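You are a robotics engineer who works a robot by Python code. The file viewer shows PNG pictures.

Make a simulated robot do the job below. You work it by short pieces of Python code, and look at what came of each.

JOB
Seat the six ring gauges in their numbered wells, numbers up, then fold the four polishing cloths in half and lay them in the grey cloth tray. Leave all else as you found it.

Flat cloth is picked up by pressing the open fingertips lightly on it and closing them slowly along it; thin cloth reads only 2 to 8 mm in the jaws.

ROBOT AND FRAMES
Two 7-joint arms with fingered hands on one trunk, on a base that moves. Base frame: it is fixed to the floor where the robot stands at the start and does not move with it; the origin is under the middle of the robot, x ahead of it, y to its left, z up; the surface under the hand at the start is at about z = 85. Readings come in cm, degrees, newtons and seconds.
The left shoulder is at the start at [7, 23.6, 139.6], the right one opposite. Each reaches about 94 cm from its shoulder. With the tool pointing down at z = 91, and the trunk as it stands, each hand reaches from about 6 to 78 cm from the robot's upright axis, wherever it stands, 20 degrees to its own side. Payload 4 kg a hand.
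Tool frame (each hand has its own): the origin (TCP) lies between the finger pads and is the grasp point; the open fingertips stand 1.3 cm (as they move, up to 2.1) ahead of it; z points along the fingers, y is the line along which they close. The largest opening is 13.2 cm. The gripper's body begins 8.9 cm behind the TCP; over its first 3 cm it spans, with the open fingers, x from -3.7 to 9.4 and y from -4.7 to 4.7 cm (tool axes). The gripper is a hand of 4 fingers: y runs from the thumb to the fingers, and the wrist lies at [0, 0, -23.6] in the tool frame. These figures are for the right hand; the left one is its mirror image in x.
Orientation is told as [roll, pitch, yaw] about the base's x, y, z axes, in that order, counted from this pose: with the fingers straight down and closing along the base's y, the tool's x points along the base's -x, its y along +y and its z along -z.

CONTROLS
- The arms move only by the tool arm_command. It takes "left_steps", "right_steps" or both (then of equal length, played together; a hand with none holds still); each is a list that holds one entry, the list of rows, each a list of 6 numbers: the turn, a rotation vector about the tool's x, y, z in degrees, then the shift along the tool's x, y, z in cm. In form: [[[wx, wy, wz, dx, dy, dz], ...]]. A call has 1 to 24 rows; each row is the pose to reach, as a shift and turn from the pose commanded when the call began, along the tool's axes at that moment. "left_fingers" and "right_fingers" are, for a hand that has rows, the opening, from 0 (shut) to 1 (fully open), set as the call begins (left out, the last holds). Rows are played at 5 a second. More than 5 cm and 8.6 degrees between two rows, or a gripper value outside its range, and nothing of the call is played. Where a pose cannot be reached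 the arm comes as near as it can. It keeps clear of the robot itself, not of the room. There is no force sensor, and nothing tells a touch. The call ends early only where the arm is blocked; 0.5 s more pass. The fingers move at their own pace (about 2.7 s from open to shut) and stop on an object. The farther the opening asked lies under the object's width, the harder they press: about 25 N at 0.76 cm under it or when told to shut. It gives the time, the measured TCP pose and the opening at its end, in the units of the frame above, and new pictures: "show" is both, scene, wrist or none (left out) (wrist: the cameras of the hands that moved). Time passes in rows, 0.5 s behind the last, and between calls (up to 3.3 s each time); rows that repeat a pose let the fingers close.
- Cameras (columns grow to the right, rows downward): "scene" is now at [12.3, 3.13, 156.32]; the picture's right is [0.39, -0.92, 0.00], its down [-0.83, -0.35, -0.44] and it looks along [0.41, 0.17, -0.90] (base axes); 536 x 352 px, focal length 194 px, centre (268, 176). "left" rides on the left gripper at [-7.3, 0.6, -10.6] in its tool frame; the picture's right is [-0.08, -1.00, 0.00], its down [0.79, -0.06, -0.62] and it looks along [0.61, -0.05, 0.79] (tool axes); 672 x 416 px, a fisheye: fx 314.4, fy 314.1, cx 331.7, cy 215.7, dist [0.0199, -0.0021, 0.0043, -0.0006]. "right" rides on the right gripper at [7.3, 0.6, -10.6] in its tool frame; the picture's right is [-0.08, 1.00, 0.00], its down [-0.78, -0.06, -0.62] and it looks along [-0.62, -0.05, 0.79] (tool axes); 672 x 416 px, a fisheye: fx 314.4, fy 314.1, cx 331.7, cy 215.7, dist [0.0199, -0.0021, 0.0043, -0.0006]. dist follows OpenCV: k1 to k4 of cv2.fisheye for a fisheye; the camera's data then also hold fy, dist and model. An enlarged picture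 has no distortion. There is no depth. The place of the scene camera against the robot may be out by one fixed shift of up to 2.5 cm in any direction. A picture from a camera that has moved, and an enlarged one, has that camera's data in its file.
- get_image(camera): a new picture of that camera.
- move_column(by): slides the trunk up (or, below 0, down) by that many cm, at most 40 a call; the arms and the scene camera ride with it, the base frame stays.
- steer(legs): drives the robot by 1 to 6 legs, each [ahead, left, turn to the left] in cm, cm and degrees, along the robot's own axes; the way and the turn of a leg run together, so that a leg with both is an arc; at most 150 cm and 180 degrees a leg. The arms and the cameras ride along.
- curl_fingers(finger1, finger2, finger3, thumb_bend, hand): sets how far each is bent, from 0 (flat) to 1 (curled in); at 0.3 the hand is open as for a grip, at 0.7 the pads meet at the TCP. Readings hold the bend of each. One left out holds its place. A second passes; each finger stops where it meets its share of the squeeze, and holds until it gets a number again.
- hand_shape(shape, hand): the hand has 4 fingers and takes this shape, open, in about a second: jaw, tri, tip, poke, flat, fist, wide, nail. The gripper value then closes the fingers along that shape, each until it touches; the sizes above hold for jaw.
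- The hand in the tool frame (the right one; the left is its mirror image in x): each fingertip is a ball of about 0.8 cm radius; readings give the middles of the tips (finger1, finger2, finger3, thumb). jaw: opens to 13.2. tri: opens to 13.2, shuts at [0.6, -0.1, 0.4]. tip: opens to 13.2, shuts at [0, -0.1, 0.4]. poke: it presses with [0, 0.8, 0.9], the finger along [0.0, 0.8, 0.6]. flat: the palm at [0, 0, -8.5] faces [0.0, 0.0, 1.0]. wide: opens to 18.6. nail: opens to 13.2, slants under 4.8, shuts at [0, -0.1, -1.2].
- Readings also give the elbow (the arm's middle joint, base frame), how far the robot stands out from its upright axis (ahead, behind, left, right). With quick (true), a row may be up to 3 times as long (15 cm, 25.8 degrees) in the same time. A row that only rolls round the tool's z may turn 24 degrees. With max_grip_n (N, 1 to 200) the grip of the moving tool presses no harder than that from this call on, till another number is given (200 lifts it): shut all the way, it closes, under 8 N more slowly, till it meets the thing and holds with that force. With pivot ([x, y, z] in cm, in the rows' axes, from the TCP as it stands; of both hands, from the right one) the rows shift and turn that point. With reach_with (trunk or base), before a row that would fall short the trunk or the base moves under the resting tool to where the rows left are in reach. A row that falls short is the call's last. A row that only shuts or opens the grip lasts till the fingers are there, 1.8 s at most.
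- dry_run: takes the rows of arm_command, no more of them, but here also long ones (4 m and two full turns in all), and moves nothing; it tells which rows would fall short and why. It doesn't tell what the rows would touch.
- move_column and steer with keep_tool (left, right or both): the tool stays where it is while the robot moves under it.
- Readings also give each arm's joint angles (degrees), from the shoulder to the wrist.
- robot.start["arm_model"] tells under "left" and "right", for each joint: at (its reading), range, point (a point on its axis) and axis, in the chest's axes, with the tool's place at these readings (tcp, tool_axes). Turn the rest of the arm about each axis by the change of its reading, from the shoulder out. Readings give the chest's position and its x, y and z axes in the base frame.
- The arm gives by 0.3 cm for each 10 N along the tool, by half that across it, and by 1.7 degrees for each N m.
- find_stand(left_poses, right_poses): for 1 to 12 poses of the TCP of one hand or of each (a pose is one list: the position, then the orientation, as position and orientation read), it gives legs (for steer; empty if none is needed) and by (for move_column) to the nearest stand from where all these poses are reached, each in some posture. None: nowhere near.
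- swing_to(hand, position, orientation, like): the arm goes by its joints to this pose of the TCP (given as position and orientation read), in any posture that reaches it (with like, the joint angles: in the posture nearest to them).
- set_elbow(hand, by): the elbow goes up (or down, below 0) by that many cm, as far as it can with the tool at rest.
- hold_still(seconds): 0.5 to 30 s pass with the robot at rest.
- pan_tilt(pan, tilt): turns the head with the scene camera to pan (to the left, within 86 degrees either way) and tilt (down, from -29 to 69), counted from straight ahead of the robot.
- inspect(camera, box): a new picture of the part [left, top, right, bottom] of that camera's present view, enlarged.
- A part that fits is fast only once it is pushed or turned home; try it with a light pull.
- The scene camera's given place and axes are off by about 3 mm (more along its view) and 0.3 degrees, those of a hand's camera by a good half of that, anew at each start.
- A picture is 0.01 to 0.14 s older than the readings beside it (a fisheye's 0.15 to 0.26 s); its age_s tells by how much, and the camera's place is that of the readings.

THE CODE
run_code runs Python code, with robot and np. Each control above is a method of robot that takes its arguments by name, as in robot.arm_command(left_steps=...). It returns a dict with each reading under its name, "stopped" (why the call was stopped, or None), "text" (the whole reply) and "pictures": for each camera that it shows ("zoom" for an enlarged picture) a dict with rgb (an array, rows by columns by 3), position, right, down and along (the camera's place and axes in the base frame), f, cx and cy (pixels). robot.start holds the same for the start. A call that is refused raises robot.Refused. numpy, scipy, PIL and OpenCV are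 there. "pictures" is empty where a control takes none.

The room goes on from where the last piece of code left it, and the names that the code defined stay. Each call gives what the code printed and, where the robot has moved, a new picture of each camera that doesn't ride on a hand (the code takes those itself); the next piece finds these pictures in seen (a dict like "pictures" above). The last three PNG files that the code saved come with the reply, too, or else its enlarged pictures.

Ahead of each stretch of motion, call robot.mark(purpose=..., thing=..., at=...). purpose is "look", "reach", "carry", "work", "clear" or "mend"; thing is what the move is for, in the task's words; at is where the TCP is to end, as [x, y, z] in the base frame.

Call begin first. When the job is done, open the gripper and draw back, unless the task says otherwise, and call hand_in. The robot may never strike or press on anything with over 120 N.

Request:
begin()

```text
The code runs in /workdir/runs/start0.
time: 0.0
left_position: [47.83, 46.97, 116.72]
left_orientation: [-0.3, 0.2, -0.2]
left_grip_width: 13.18
left_shape: jaw
left_bend: [0.3, 0.3, 0.3, 0.3]
left_fingertips: [[-2.28, 7.38, 0.4], [-0.01, 7.39, 0.51], [2.31, 7.41, 0.48], [0.03, -7.57, 0.4]]
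left_joint angles: [-26.8, 129.7, 10.6, 103.8, -59.5, 28.8, -145.1]
left_elbow: [20.01, 49.91, 158.39]
right_position: [41.3, -0.39, 108.67]
right_orientation: [0.0, -0.2, -0.4]
right_grip_width: 13.2
right_shape: jaw
right_bend: [0.3, 0.3, 0.3, 0.3]
right_fingertips: [[2.33, 7.36, 0.51], [-0.01, 7.41, 0.54], [-2.32, 7.39, 0.47], [0.11, -7.52, 0.42]]
right_joint angles: [97.3, 13.5, -96.7, 113.0, -82.6, 4.2, 99.7]
right_elbow: [41.31, -28.71, 143.59]
trunk travel left (down, up): [-87.5, 6.5]
robot x, y, heading: [-0.31, 0.12, -0.1]
stands out: [58.0, 29.0, 58.0, 35.0]
chest position: [0.47, 0.21, 139.55]
chest axes: [[1.0, 0.0, -0.0034], [0.0, 1.0, -0.0016], [0.0034, 0.0016, 1.0]]
head pan, tilt: [23.1, 63.5]
at 0 s; pictures: scene
```

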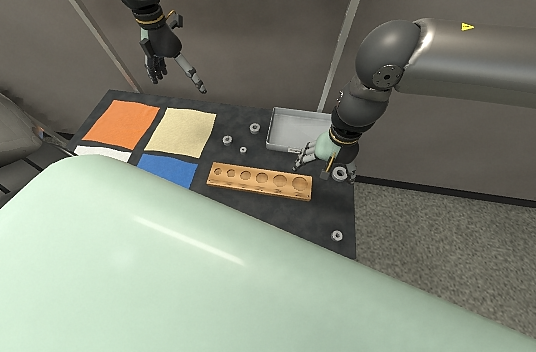

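```python
import numpy as np, cv2
from PIL import Image
print(robot.start.keys())
print(robot.start['text'] if 'text' in robot.start else '')
print(robot.start['arm_model'])
p=robot.start['pictures']['scene']
print({k:v for k,v in p.items() if k!='rgb'})
def save(p,name,scale=1):
    im=Image.fromarray(np.asarray(p['rgb']).astype(np.uint8))
    if scale!=1: im=im.resize((int(im.width*scale),int(im.height*scale)),Image.LANCZOS)
    im.save(name)
r=robot.inspect(camera='scene',box=[190,90,370,260]); z1=r['pictures']['zoom']; save(z1,'z1.png')
print({k:v for k,v in z1.items() if k!='rgb'}, z1['rgb'].shape)
r=robot.inspect(camera='scene',box=[50,70,230,210]); z2=r['pictures']['zoom']; save(z2,'z2.png')
r=robot.get_image(camera='right'); save(r['pictures']['right'],'r.png'); 
print(r['text'])
```

```text
dict_keys(['stopped', 'text', 'time', 'left_position', 'left_orientation', 'left_grip_width', 'left_shape', 'left_bend', 'left_fingertips', 'left_joint angles', 'left_elbow', 'right_position', 'right_orientation', 'right_grip_width', 'right_shape', 'right_bend', 'right_fingertips', 'right_joint angles', 'right_elbow', 'trunk travel left (down, up)', 'robot x, y, heading', 'stands out', 'chest position', 'chest axes', 'head pan, tilt', 'pictures', 'arm_model'])
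time: 0.0
left_position: [47.83, 46.97, 116.72]
left_orientation: [-0.3, 0.2, -0.2]
left_grip_width: 13.18
left_shape: jaw
left_bend: [0.3, 0.3, 0.3, 0.3]
left_fingertips: [[-2.28, 7.38, 0.4], [-0.01, 7.39, 0.51], [2.31, 7.41, 0.48], [0.03, -7.57, 0.4]]
left_joint angles: [-26.8, 129.7, 10.6, 103.8, -59.5, 28.8, -145.1]
left_elbow: [20.01, 49.91, 158.39]
right_position: [41.3, -0.39, 108.67]
right_orientation: [0.0, -0.2, -0.4]
right_grip_width: 13.2
right_shape: jaw
right_bend: [0.3, 0.3, 0.3, 0.3]
right_fingertips: [[2.33, 7.36, 0.51], [-0.01, 7.41, 0.54], [-2.32, 7.39, 0.47], [0.11, -7.52, 0.42]]
right_joint angles: [97.3, 13.5, -96.7, 113.0, -82.6, 4.2, 99.7]
right_elbow: [41.31, -28.71, 143.59]
trunk travel left (down, up): [-87.5, 6.5]
robot x, y, heading: [-0.31, 0.12, -0.1]
stands out: [58.0, 29.0, 58.0, 35.0]
chest position: [0.47, 0.21, 139.55]
chest axes: [[1.0, 0.0, -0.0034], [0.0, 1.0, -0.0016], [0.0034, 0.0016, 1.0]]
head pan, tilt: [23.1, 63.5]
{'left': {'at': [-26.79, 129.75, 10.64, 103.76, -59.53, 28.81, -145.08], 'range': [[-66.0, 170.0], [-23.0, 147.0], [-147.0, 147.0], [2.0, 144.0], [-84.0, 84.0], [-115.0, 115.0], [-172.0, 172.0]], 'point': [[6.53, 16.0, 0.08], [6.53, 23.33, 0.09], [9.51, 31.33, 6.06], [19.43, 49.64, 19.01], [44.75, 43.57, 8.18], [46.95, 46.65, 1.3], [46.97, 46.64, -4.2]], 'axis': [[0.0, -1.0, -0.0016], [0.8942, 0.0007, -0.4477], [-0.2863, -0.768, -0.573], [-0.1732, 0.6296, -0.7574], [-0.5022, -0.7179, -0.482], [-0.818, 0.5752, -0.0044], [-0.0037, 0.0024, 1.0]], 'slides': [False, False, False, False, False, False, False], 'tcp': [47.03, 46.59, -22.33], 'tool_axes': [[-1.0, 0.0032, -0.0037], [0.0033, 1.0, -0.0024], [0.0037, -0.0024, -1.0]]}, 'right': {'at': [97.34, 13.55, -96.72, 113.0, -82.62, 4.18, 99.74], 'range': [[-66.0, 170.0], [-23.0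, 147.0], [-147.0, 147.0], [2.0, 144.0], [-84.0, 84.0], [-115.0, 115.0], [-172.0, 172.0]], 'point': [[6.53, -16.45, 0.02], [6.53, -23.77, 0.01], [16.58, -26.22, 1.34], [40.78, -28.89, 4.16], [39.66, -0.91, 0.87], [40.31, -0.8, -6.95], [40.37, -0.78, -12.45]], 'axis': [[0.0, -1.0, -0.0016], [0.1312, 0.0016, -0.9914], [0.9638, -0.2345, 0.1271], [-0.1031, 0.1123, 0.9883], [0.9833, 0.1615, 0.0842], [-0.1621, 0.9868, 0.0009], [0.011, 0.0027, -0.9999]], 'slides': [False, False, False, False, False, False, False], 'tcp': [40.57, -0.73, -30.58], 'tool_axes': [[-0.9999, 0.0073, -0.011], [0.0072, 1.0, 0.0028], [0.011, 0.0027, -0.9999]]}}
{'position': array([ 12.3 ,   3.13, 156.32]), 'right': array([ 3.917e-01, -9.201e-01,  1.000e-04]), 'down': array([-0.8252, -0.3514, -0.4424]), 'along': array([ 0.4071,  0.1731, -0.8968]), 'f': 194.5, 'cx': 268.0, 'cy': 176.0, 'age_s': 0.042}
{'position': array([ 12.3 ,   3.13, 156.32]), 'right': array([ 3.917e-01, -9.201e-01,  1.000e-04]), 'down': array([-0.8252, -0.3514, -0.4424]), 'along': array([ 0.4071,  0.1731, -0.8968]), 'f': 402.7, 'cx': 243.2, 'cy': 178.1, 'age_s': 0.042} (352, 536, 3)
taken
at 0 s; pictures: z1.png, z2.png, r.png
```

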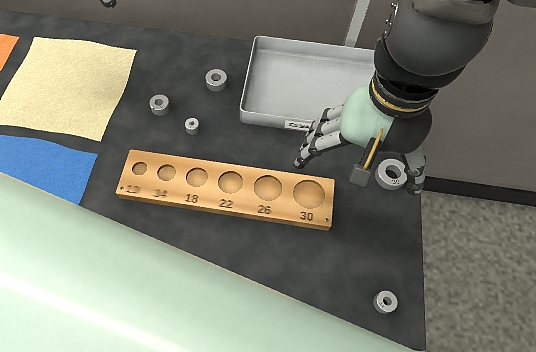

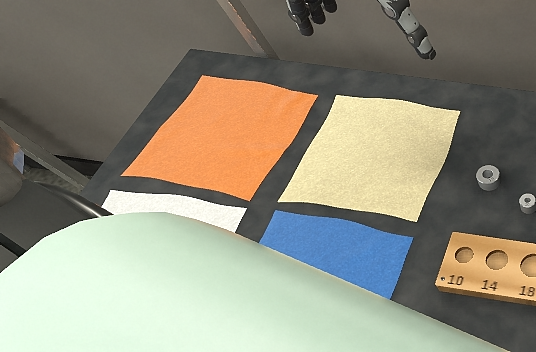

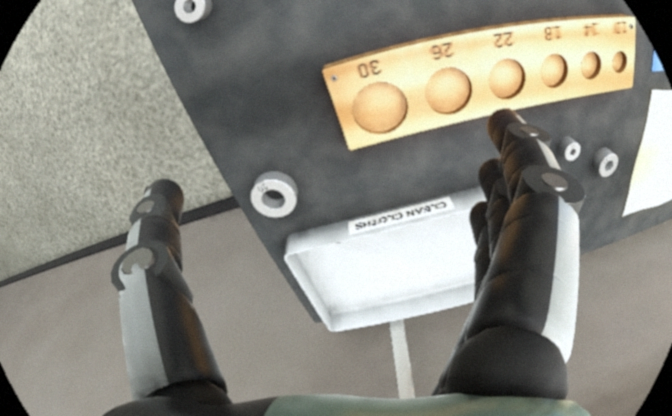

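```python
r=robot.get_image(camera='left'); pl0=r['pictures']['left']; save(pl0,'l.png',1.5)
print({k:v for k,v in pl0.items() if k!='rgb'})
r=robot.get_image(camera='right'); pr0=r['pictures']['right']; save(pr0,'r.png',1.5)
print({k:v for k,v in pr0.items() if k!='rgb'})
r=robot.get_image(camera='scene'); ps0=r['pictures']['scene']; save(ps0,'s.png',2)
```

```text
{'position': array([ 55.16,  47.56, 127.3 ]), 'right': array([ 0.0742, -0.9972,  0.0047]), 'down': array([-0.7829, -0.0554,  0.6196]), 'along': array([-0.6177, -0.0497, -0.7848]), 'f': 314.4, 'cx': 331.7, 'cy': 215.7, 'fy': 314.1, 'dist': array([ 0.0199, -0.0021,  0.0043, -0.0006]), 'model': 'fisheye', 'age_s': 0.176}
{'position': array([ 33.94,   0.23, 119.27]), 'right': array([8.490e-02, 9.964e-01, 8.000e-04]), 'down': array([ 0.782 , -0.0671,  0.6196]), 'along': array([ 0.6175, -0.0519, -0.7849]), 'f': 314.4, 'cx': 331.7, 'cy': 215.7, 'fy': 314.1, 'dist': array([ 0.0199, -0.0021,  0.0043, -0.0006]), 'model': 'fisheye', 'age_s': 0.185}
at 0 s; pictures: l.png, r.png, s.png
```

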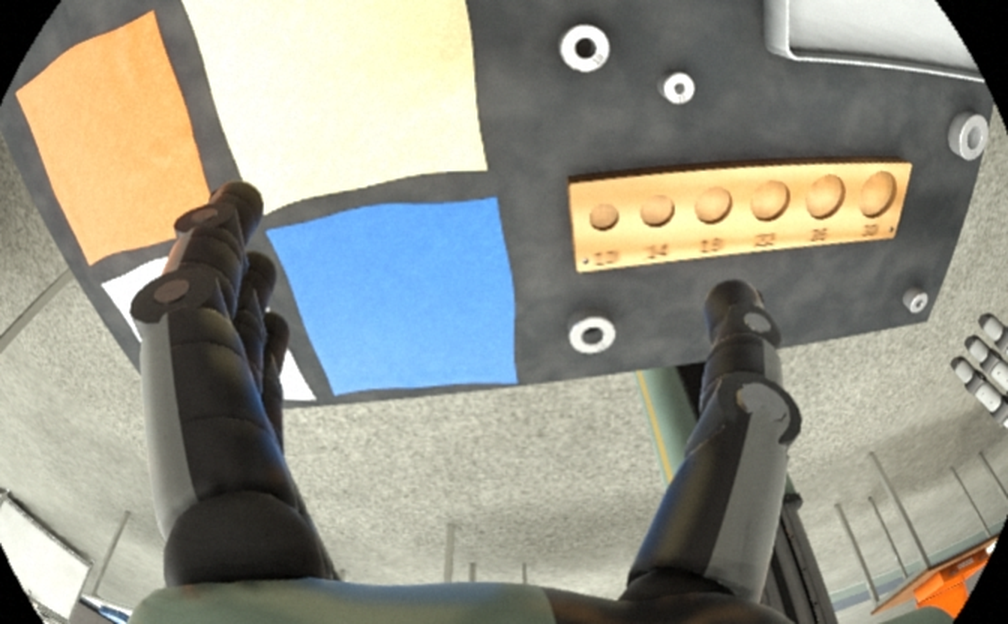

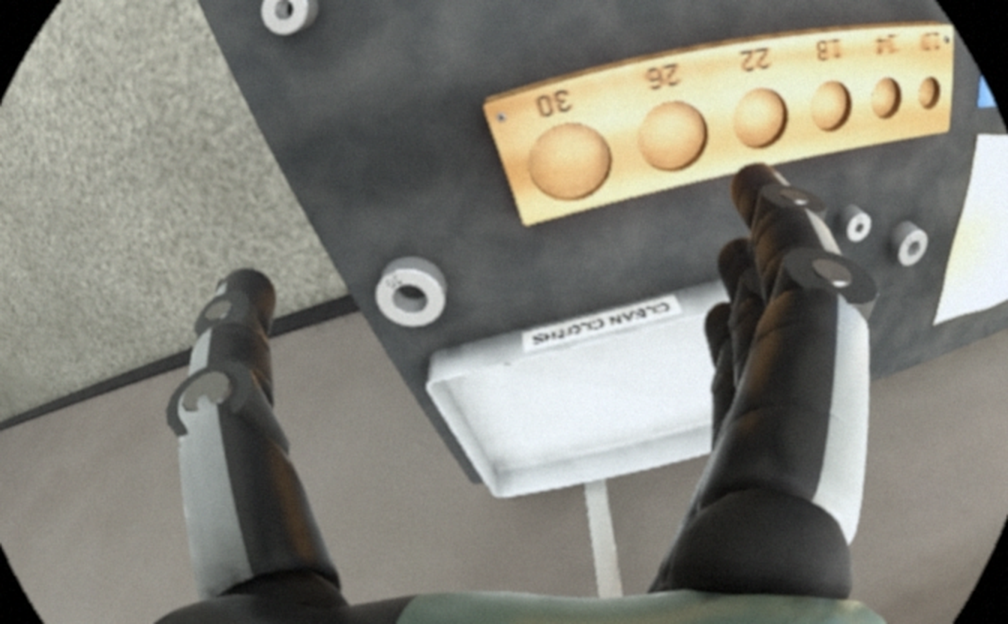

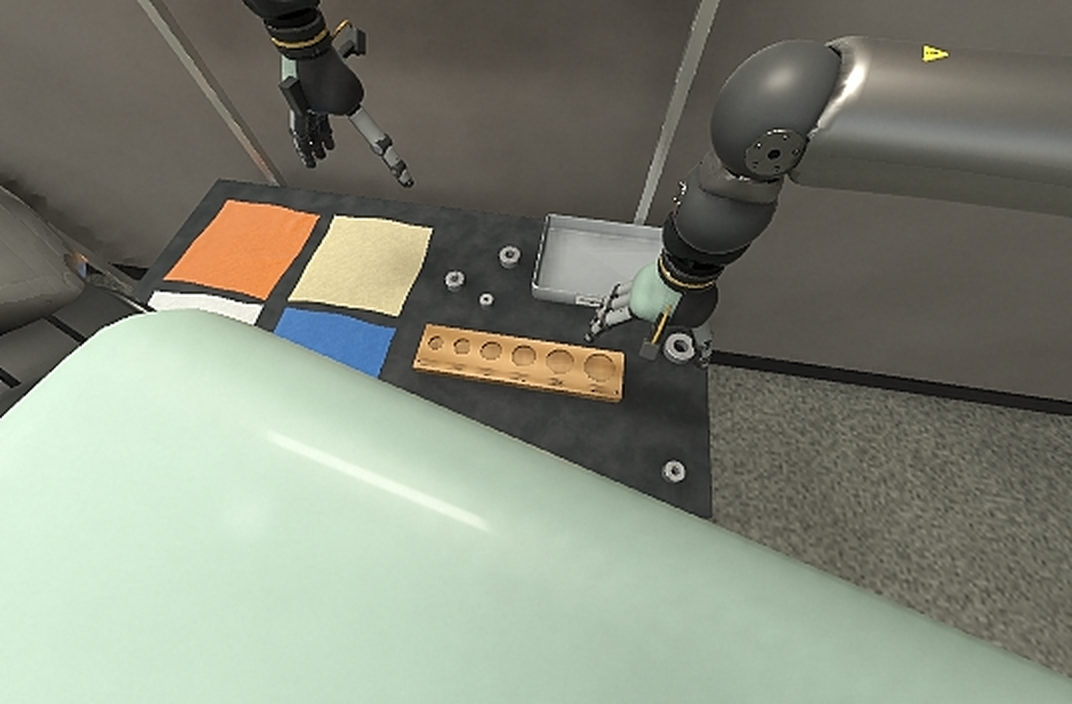

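```python
def ray(p,u,v):
    x=(u-p['cx'])/p['f']; y=(v-p['cy'])/p.get('fy',p['f'])
    if p.get('model')=='fisheye':
        td=np.hypot(x,y); k=p['dist']; t=td
        for _ in range(20):
            f=t*(1+k[0]*t**2+k[1]*t**4+k[2]*t**6+k[3]*t**8)-td
            df=1+3*k[0]*t**2+5*k[1]*t**4+7*k[2]*t**6+9*k[3]*t**8
            t-=f/df
        s=np.sin(t)/td if td>1e-9 else 1
        d=np.array([x*s,y*s,np.cos(t)])
    else:
        d=np.array([x,y,1.]); d/=np.linalg.norm(d)
    w=d[0]*np.array(p['right'])+d[1]*np.array(p['down'])+d[2]*np.array(p['along'])
    return w/np.linalg.norm(w)
def onz(p,u,v,z):
    d=ray(p,u,v); o=np.array(p['position']); return o+d*(z-o[2])/d[2]
def proj(p,P):
    q=np.array(P,float)-np.array(p['position'])
    c=np.array([q@p['right'],q@p['down'],q@p['along']])
    if p.get('model')=='fisheye':
        r=np.hypot(c[0],c[1]); t=np.arctan2(r,c[2]); k=p['dist']
        td=t*(1+k[0]*t**2+k[1]*t**4+k[2]*t**6+k[3]*t**8)
        s=td/r if r>1e-9 else 0
        return np.array([p['cx']+p['f']*c[0]*s,p['cy']+p['fy']*c[1]*s])
    return np.array([p['cx']+p['f']*c[0]/c[2],p['cy']+p.get('fy',p['f'])*c[1]/c[2]])
def tri(*obs):
    A=np.zeros((3,3));b=np.zeros(3)
    for p,u,v in obs:
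        d=ray(p,u,v);M=np.eye(3)-np.outer(d,d);A+=M;b+=M@np.array(p['position'])
    X=np.linalg.solve(A,b)
    res=[np.linalg.norm((np.eye(3)-np.outer(ray(p,u,v),ray(p,u,v)))@(X-p['position'])) for p,u,v in obs]
    return X,np.round(res,2)
def zoom(cam,u,v,w):
    h=w*352/536 if cam=='scene' else w*416/672
    r=robot.inspect(camera=cam,box=[int(u-w/2),int(v-h/2),int(u+w/2),int(v+h/2)])
    return r['pictures']['zoom']
def sheet(ps,name,cols=2):
    ims=[np.asarray(p['rgb'] if isinstance(p,dict) else p).astype(np.uint8) for p in ps]
    H=max(i.shape[0] for i in ims);W=max(i.shape[1] for i in ims)
    rows=(len(ims)+cols-1)//cols
    out=np.zeros((rows*H,cols*W,3),np.uint8)
    for k,i in enumerate(ims):
        out[(k//cols)*H:(k//cols)*H+i.shape[0],(k%cols)*W:(k%cols)*W+i.shape[1]]=i
    Image.fromarray(out).save(name)
ZL=[zoom('left',*c,80) for c in [(390,32),(452,58),(394,223),(610,200)]]
sheet(ZL,'a.png')
ZR=[zoom('right',*c,80) for c in [(274,194),(192,26),(571,149),(606,162)]]
sheet(ZR,'b.png')
ZS=[zoom('scene',*c,60) for c in [(254,128),(235,144),(339,173),(337,235)]]
sheet(ZS,'c.png')
```

```text
at 0 s; pictures: a.png, b.png, c.png
```

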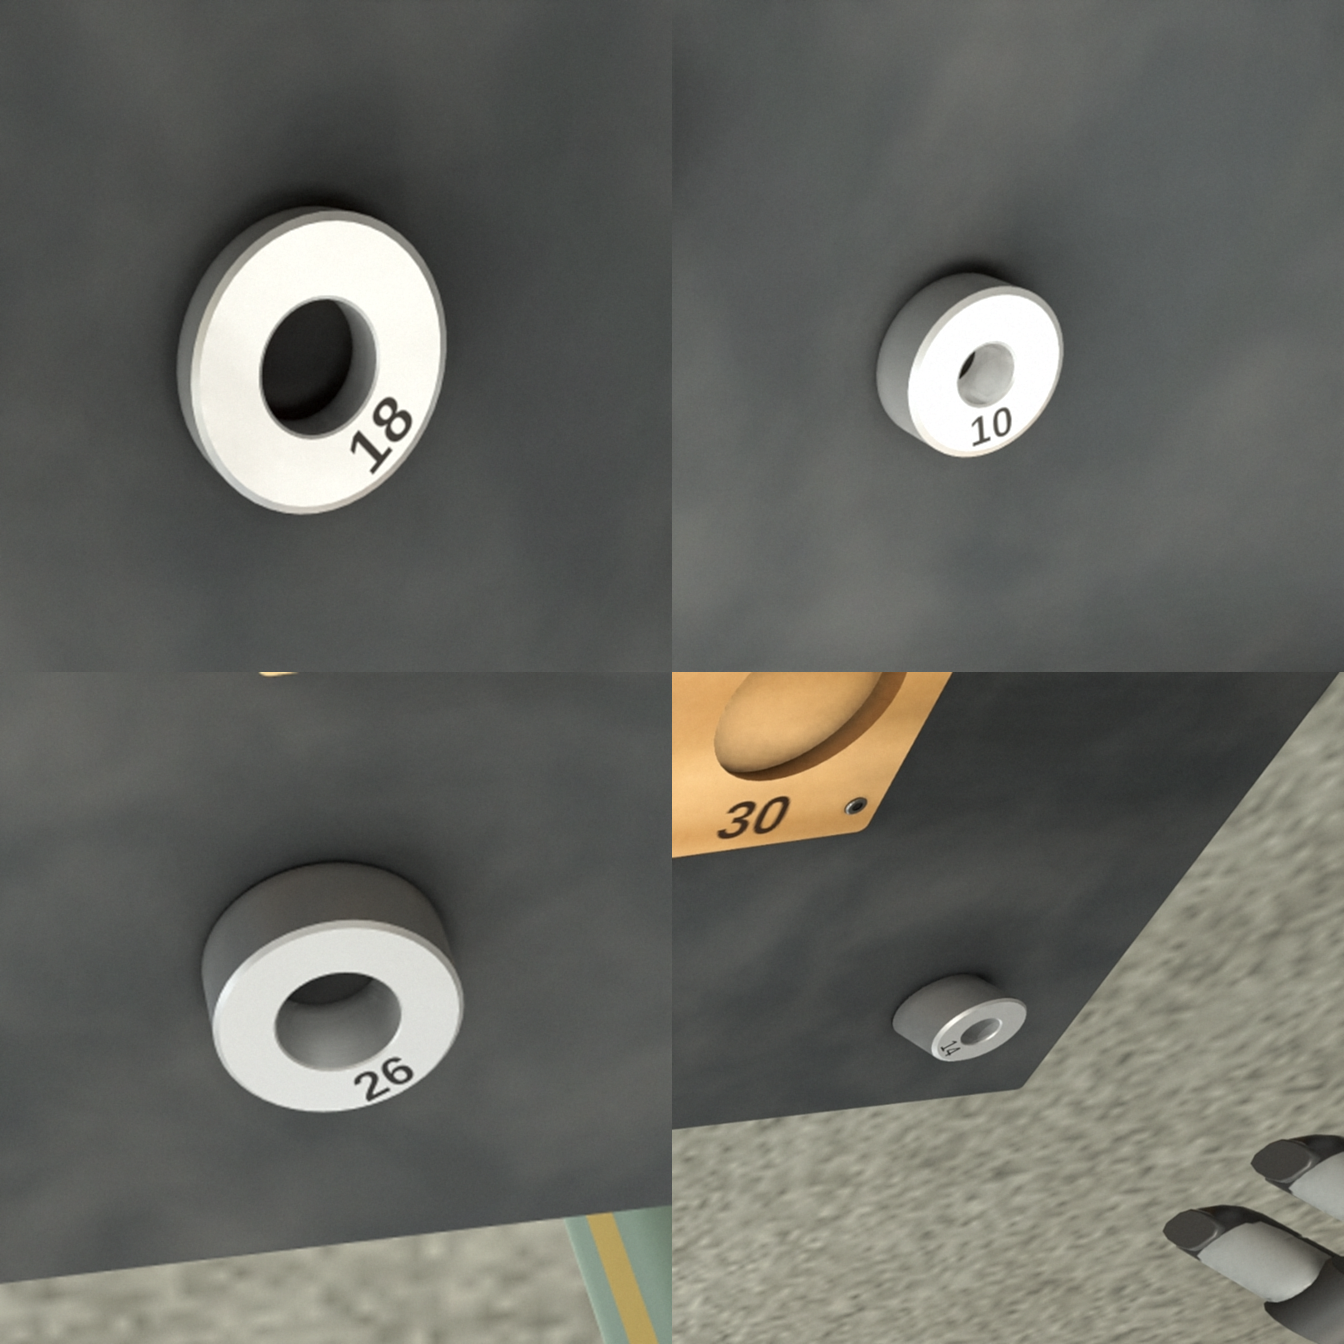

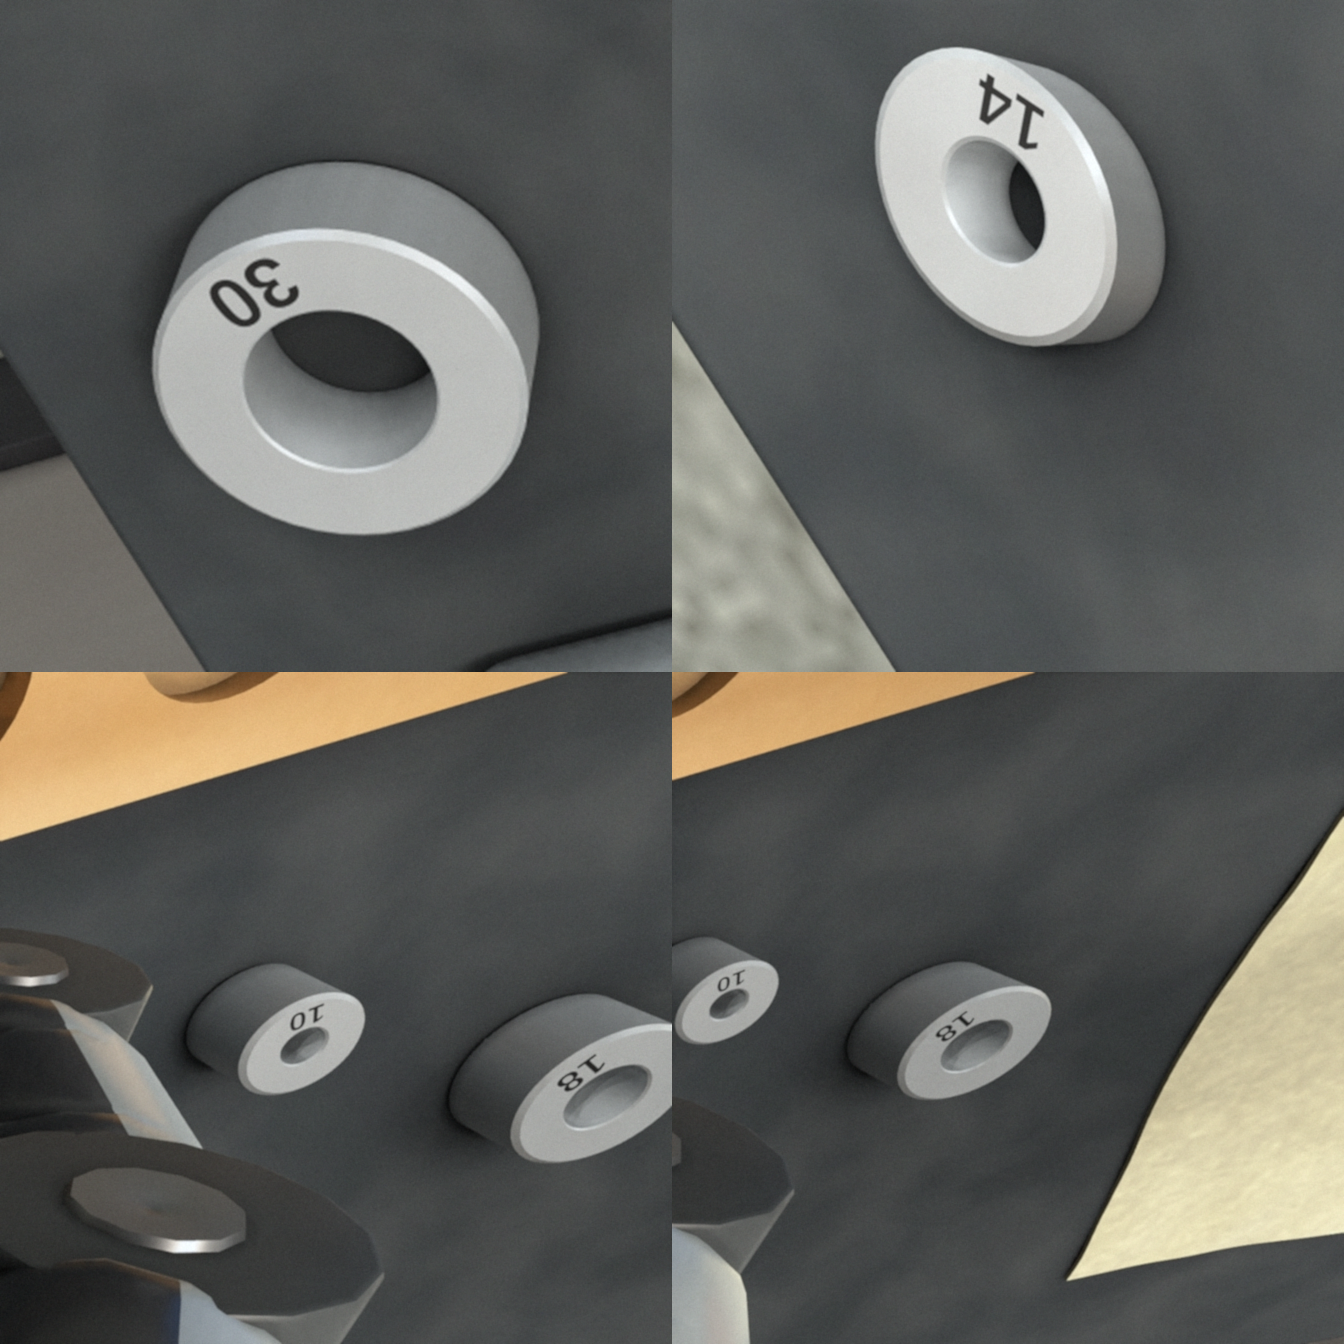

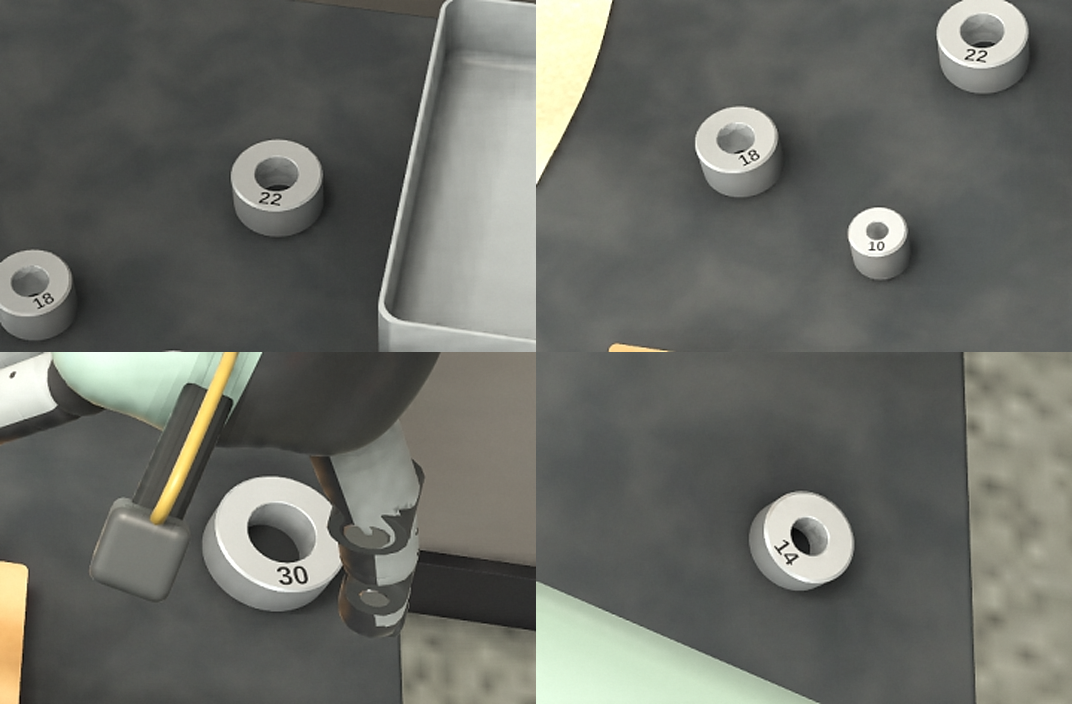

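```python
for z in ZL[:1]+ZR[:1]+ZS[:1]: print({k:v for k,v in z.items() if k!='rgb'},z['rgb'].shape)
print('18',tri((ZL[0],319,366),(ZR[3],975-672,1044-672)), tri((ZL[0],319,366),(ZR[3],975-672,1044-672),(ZS[1],736-536,137)))
print('10',tri((ZL[1],986-672,373),(ZR[2],304,1045-672)), tri((ZL[1],986-672,373),(ZR[2],304,1045-672),(ZS[1],877-536,230)))
print('14',tri((ZL[3],980-672,1030-672),(ZR[1],994-672,199)), tri((ZL[3],980-672,1030-672),(ZR[1],994-672,199),(ZS[3],809-536,536-352)))
print('30',tri((ZR[0],341,389),(ZS[2],280,532-352)))
ZB=[zoom('left',420,148,110),zoom('left',530,135,130),zoom('right',420,100,140),zoom('right',560,70,140)]
sheet(ZB,'a.png')
ZS2=[zoom('scene',235,177,70),zoom('scene',285,183,70),zoom('scene',300,130,90),zoom('left',645,90,60)]
sheet(ZS2,'b.png')
```

```text
{'position': array([ 55.16,  47.56, 127.3 ]), 'right': array([ 0.0742, -0.9972,  0.0047]), 'down': array([-0.7829, -0.0554,  0.6196]), 'along': array([-0.6177, -0.0497, -0.7848]), 'f': 2133.5, 'cx': -135.5, 'cy': 1785.2, 'age_s': 0.176} (672, 672, 3)
{'position': array([ 33.94,   0.23, 119.27]), 'right': array([8.490e-02, 9.964e-01, 8.000e-04]), 'down': array([ 0.782 , -0.0671,  0.6196]), 'along': array([ 0.6175, -0.0519, -0.7849]), 'f': 2506.8, 'cx': 811.3, 'cy': 520.1, 'age_s': 0.185} (672, 672, 3)
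{'position': array([ 12.3 ,   3.13, 156.32]), 'right': array([ 3.917e-01, -9.201e-01,  1.000e-04]), 'down': array([-0.8252, -0.3514, -0.4424]), 'along': array([ 0.4071,  0.1731, -0.8968]), 'f': 1737.6, 'cx': 393.1, 'cy': 609.3, 'age_s': 0.042} (352, 536, 3)
18 (array([52.66002555, 40.00416048, 87.65468826]), array([0.21, 0.21])) (array([52.75021548, 39.83843591, 87.68823398]), array([0.38, 0.07, 0.33]))
10 (array([50.55403948, 31.42233006, 87.61483137]), array([0.2, 0.2])) (array([50.63648904, 31.22368614, 87.61510822]), array([0.38, 0.11, 0.37]))
14 (array([ 31.70417768, -13.50656506,  87.59615206]), array([0.01, 0.01])) (array([ 31.73519027, -13.99060019,  87.3789771 ]), array([0.21, 0.36, 0.52]))
30 (array([ 59.80735942, -10.6170383 ,  81.57800545]), array([0.01, 0.01]))
Traceback (most recent call last):
  File "code4", line 9, in <module>
    ZS2=[zoom('scene',235,177,70),zoom('scene',285,183,70),zoom('scene',300,130,90),zoom('left',645,90,60)]
                                                                                    ~~~~^^^^^^^^^^^^^^^^^^
  File "code3", line 36, in zoom
    r=robot.inspect(camera=cam,box=[int(u-w/2),int(v-h/2),int(u+w/2),int(v+h/2)])
Refused: 675 is not a number from 0 to 672
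at 0 s; pictures: a.png
```

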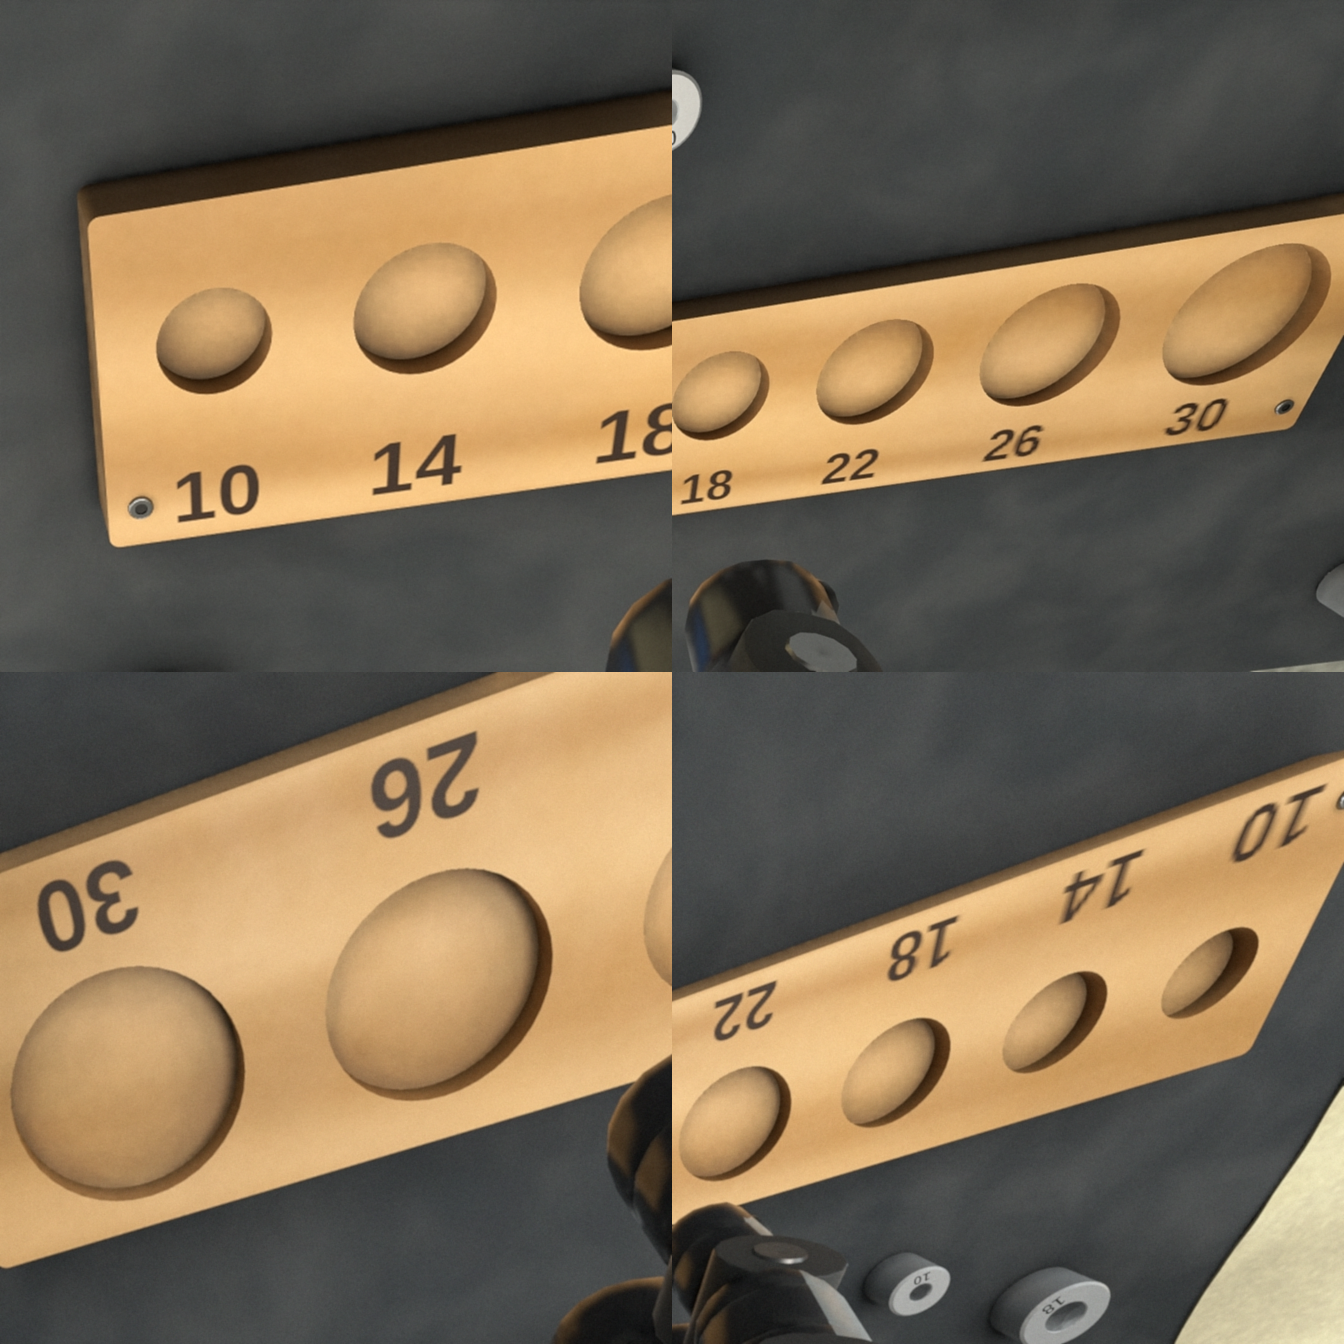

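```python
def zoom(cam,u,v,w,h=None):
    W,H=(536,352) if cam=='scene' else (672,416)
    if h is None: h=w*H/W
    b=[int(max(0,u-w/2)),int(max(0,v-h/2)),int(min(W,u+w/2)),int(min(H,v+h/2))]
    return robot.inspect(camera=cam,box=b)['pictures']['zoom']
def projN(p,P):
    q=np.asarray(P,float)-np.array(p['position'])
    cx=q@np.array(p['right']);cy=q@np.array(p['down']);cz=q@np.array(p['along'])
    if p.get('model')=='fisheye':
        r=np.hypot(cx,cy)+1e-12; t=np.arctan2(r,cz); k=p['dist']
        s=t*(1+k[0]*t**2+k[1]*t**4+k[2]*t**6+k[3]*t**8)/r
        return p['cx']+p['f']*cx*s,p['cy']+p['fy']*cy*s
    cz=np.where(cz>1e-3,cz,1e-3)
    return p['cx']+p['f']*cx/cz,p['cy']+p.get('fy',p['f'])*cy/cz
def ortho(p,z,x0,x1,y0,y1,s=10,grid=5):
    # up = +x, left = +y
    xs=x1-(np.arange(int((x1-x0)*s))+.5)/s; ys=y1-(np.arange(int((y1-y0)*s))+.5)/s
    X,Y=np.meshgrid(xs,ys,indexing='ij')
    u,v=projN(p,np.stack([X,Y,np.full_like(X,z)],-1))
    im=cv2.remap(np.asarray(p['rgb']).astype(np.uint8),u.astype(np.float32),v.astype(np.float32),cv2.INTER_CUBIC)
    im=np.ascontiguousarray(im)
    if grid:
        ov=im.copy()
        for gx in np.arange(np.ceil(x0/grid)*grid,x1,grid):
            r=int((x1-gx)*s); cv2.line(ov,(0,r),(im.shape[1],r),(0,255,255),1)
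        for gy in np.arange(np.ceil(y0/grid)*grid,y1,grid):
            c=int((y1-gy)*s); cv2.line(ov,(c,0),(c,im.shape[0]),(0,255,255),1)
        im=cv2.addWeighted(im,.7,ov,.3,0)
        for gx in np.arange(np.ceil(x0/grid)*grid,x1,grid):
            cv2.putText(im,'%g'%gx,(2,int((x1-gx)*s)-2),0,.4,(255,0,0),1)
        for gy in np.arange(np.ceil(y0/grid)*grid,y1,grid):
            cv2.putText(im,'%g'%gy,(int((y1-gy)*s)+2,12),0,.4,(255,0,0),1)
    return im
print('screwL',tri((ZB[0],141,508),(ZB[3],1345-672,801-672)))
print('w10',tri((ZB[0],214,341),(ZB[3],1209-672,972-672)))
print('w14',tri((ZB[0],425,308),(ZB[3],1054-672,1022-672)))
print('w18',tri((ZB[1],720-672,395),(ZB[3],896-672,1072-672)))
print('w22',tri((ZB[1],875-672,372),(ZB[3],735-672,1123-672)))
print('w26',tri((ZB[1],1049-672,345),(ZB[2],439,984-672)))
print('w30',tri((ZB[1],1246-672,314),(ZB[2],128,1083-672)))
SA=zoom('scene',215,165,330)
save(SA,'s.png',2)
SL=zoom('scene',145,140,170); SR=zoom('scene',285,165,170)
Image.fromarray(ortho(SL,85,15,85,30,110,12)).save('a.png')
Image.fromarray(ortho(SR,85,15,85,-25,55,12)).save('b.png')
```

```text
screwL (array([32.60152199, 36.90383437, 87.76064445]), array([0.21, 0.21]))
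w10 (array([37.40761915, 35.9751832 , 87.65068991]), array([0.12, 0.12]))
w14 (array([38.64398885, 30.86738666, 87.61960757]), array([0.11, 0.11]))
w18 (array([40.00781195, 25.19012224, 87.56590413]), array([0.07, 0.07]))
w22 (array([41.49017102, 18.86601705, 87.54766164]), array([0.05, 0.05]))
w26 (array([43.13949689, 11.97700559, 87.48911679]), array([0.04, 0.04]))
w30 (array([44.94837737,  4.48007348, 87.43779196]), array([0., 0.]))
at 0 s; pictures: s.png, a.png, b.png
```

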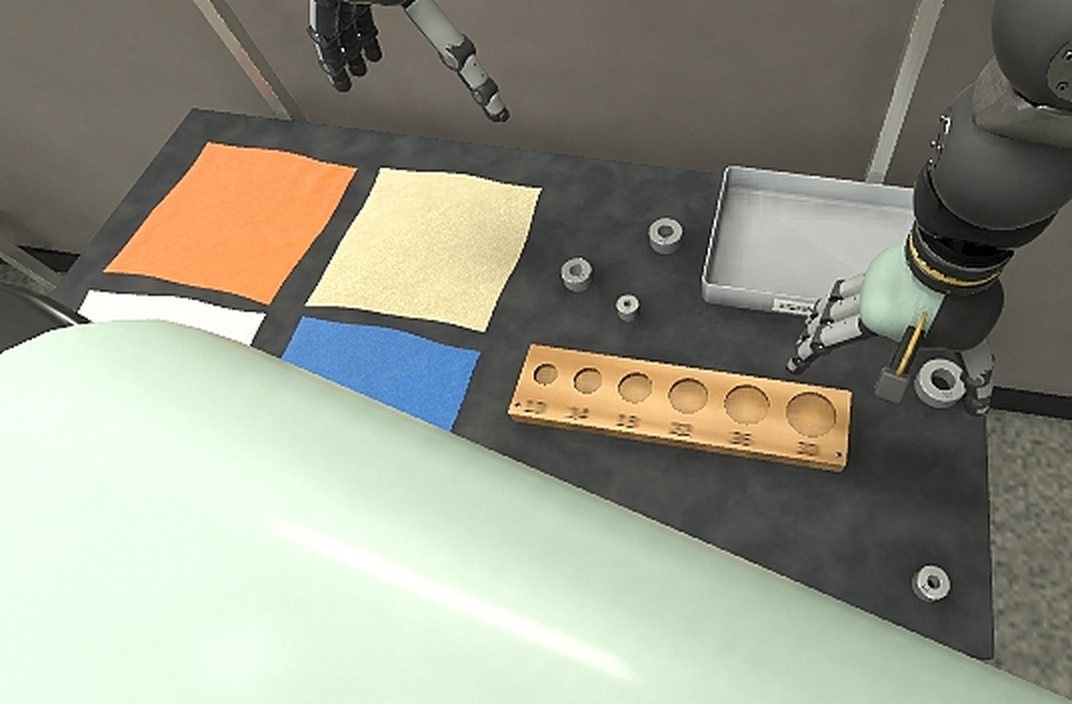

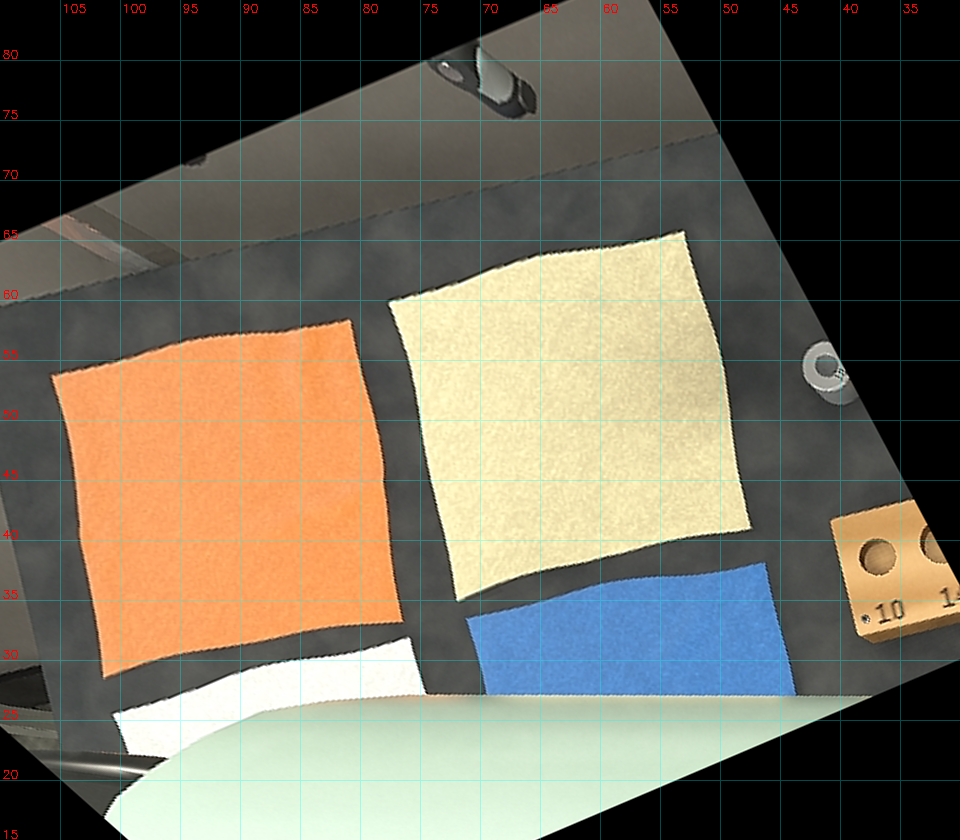

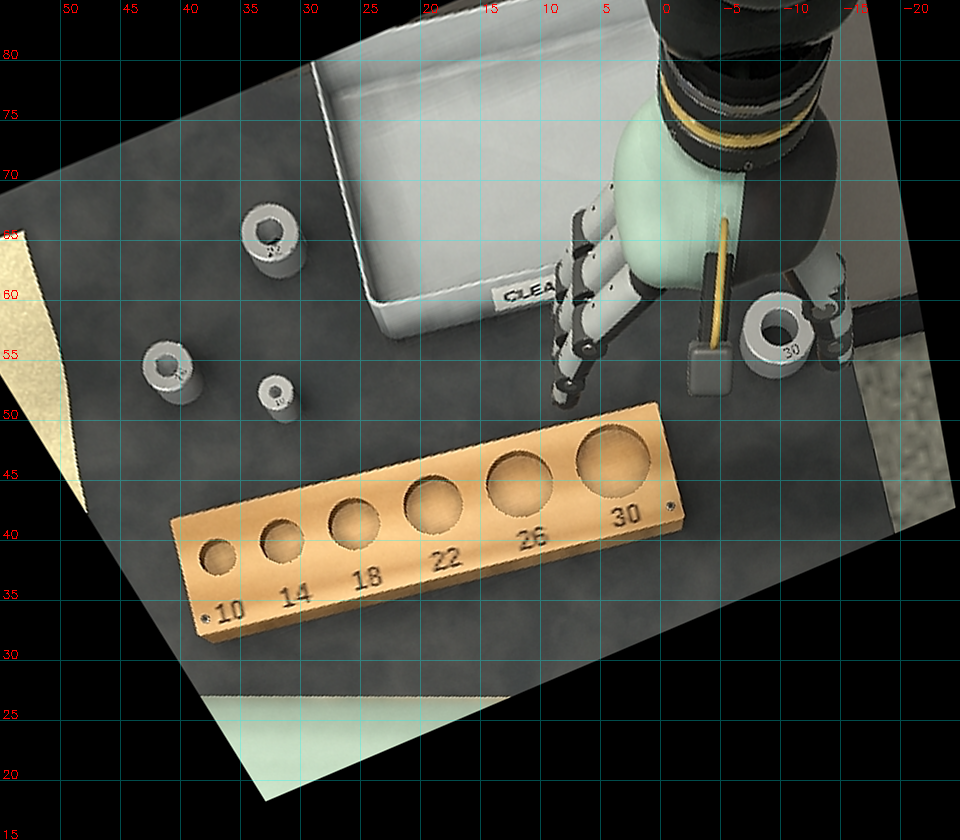

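```python
Image.fromarray(ortho(pl0,85,-5,75,-25,115,9)).save('a.png')
Image.fromarray(ortho(pr0,85,15,95,-25,55,12)).save('b.png')
T1=zoom('right',400,260,260,200); save(T1,'c.png',1.5)
```

```text
at 0 s; pictures: a.png, b.png, c.png
```

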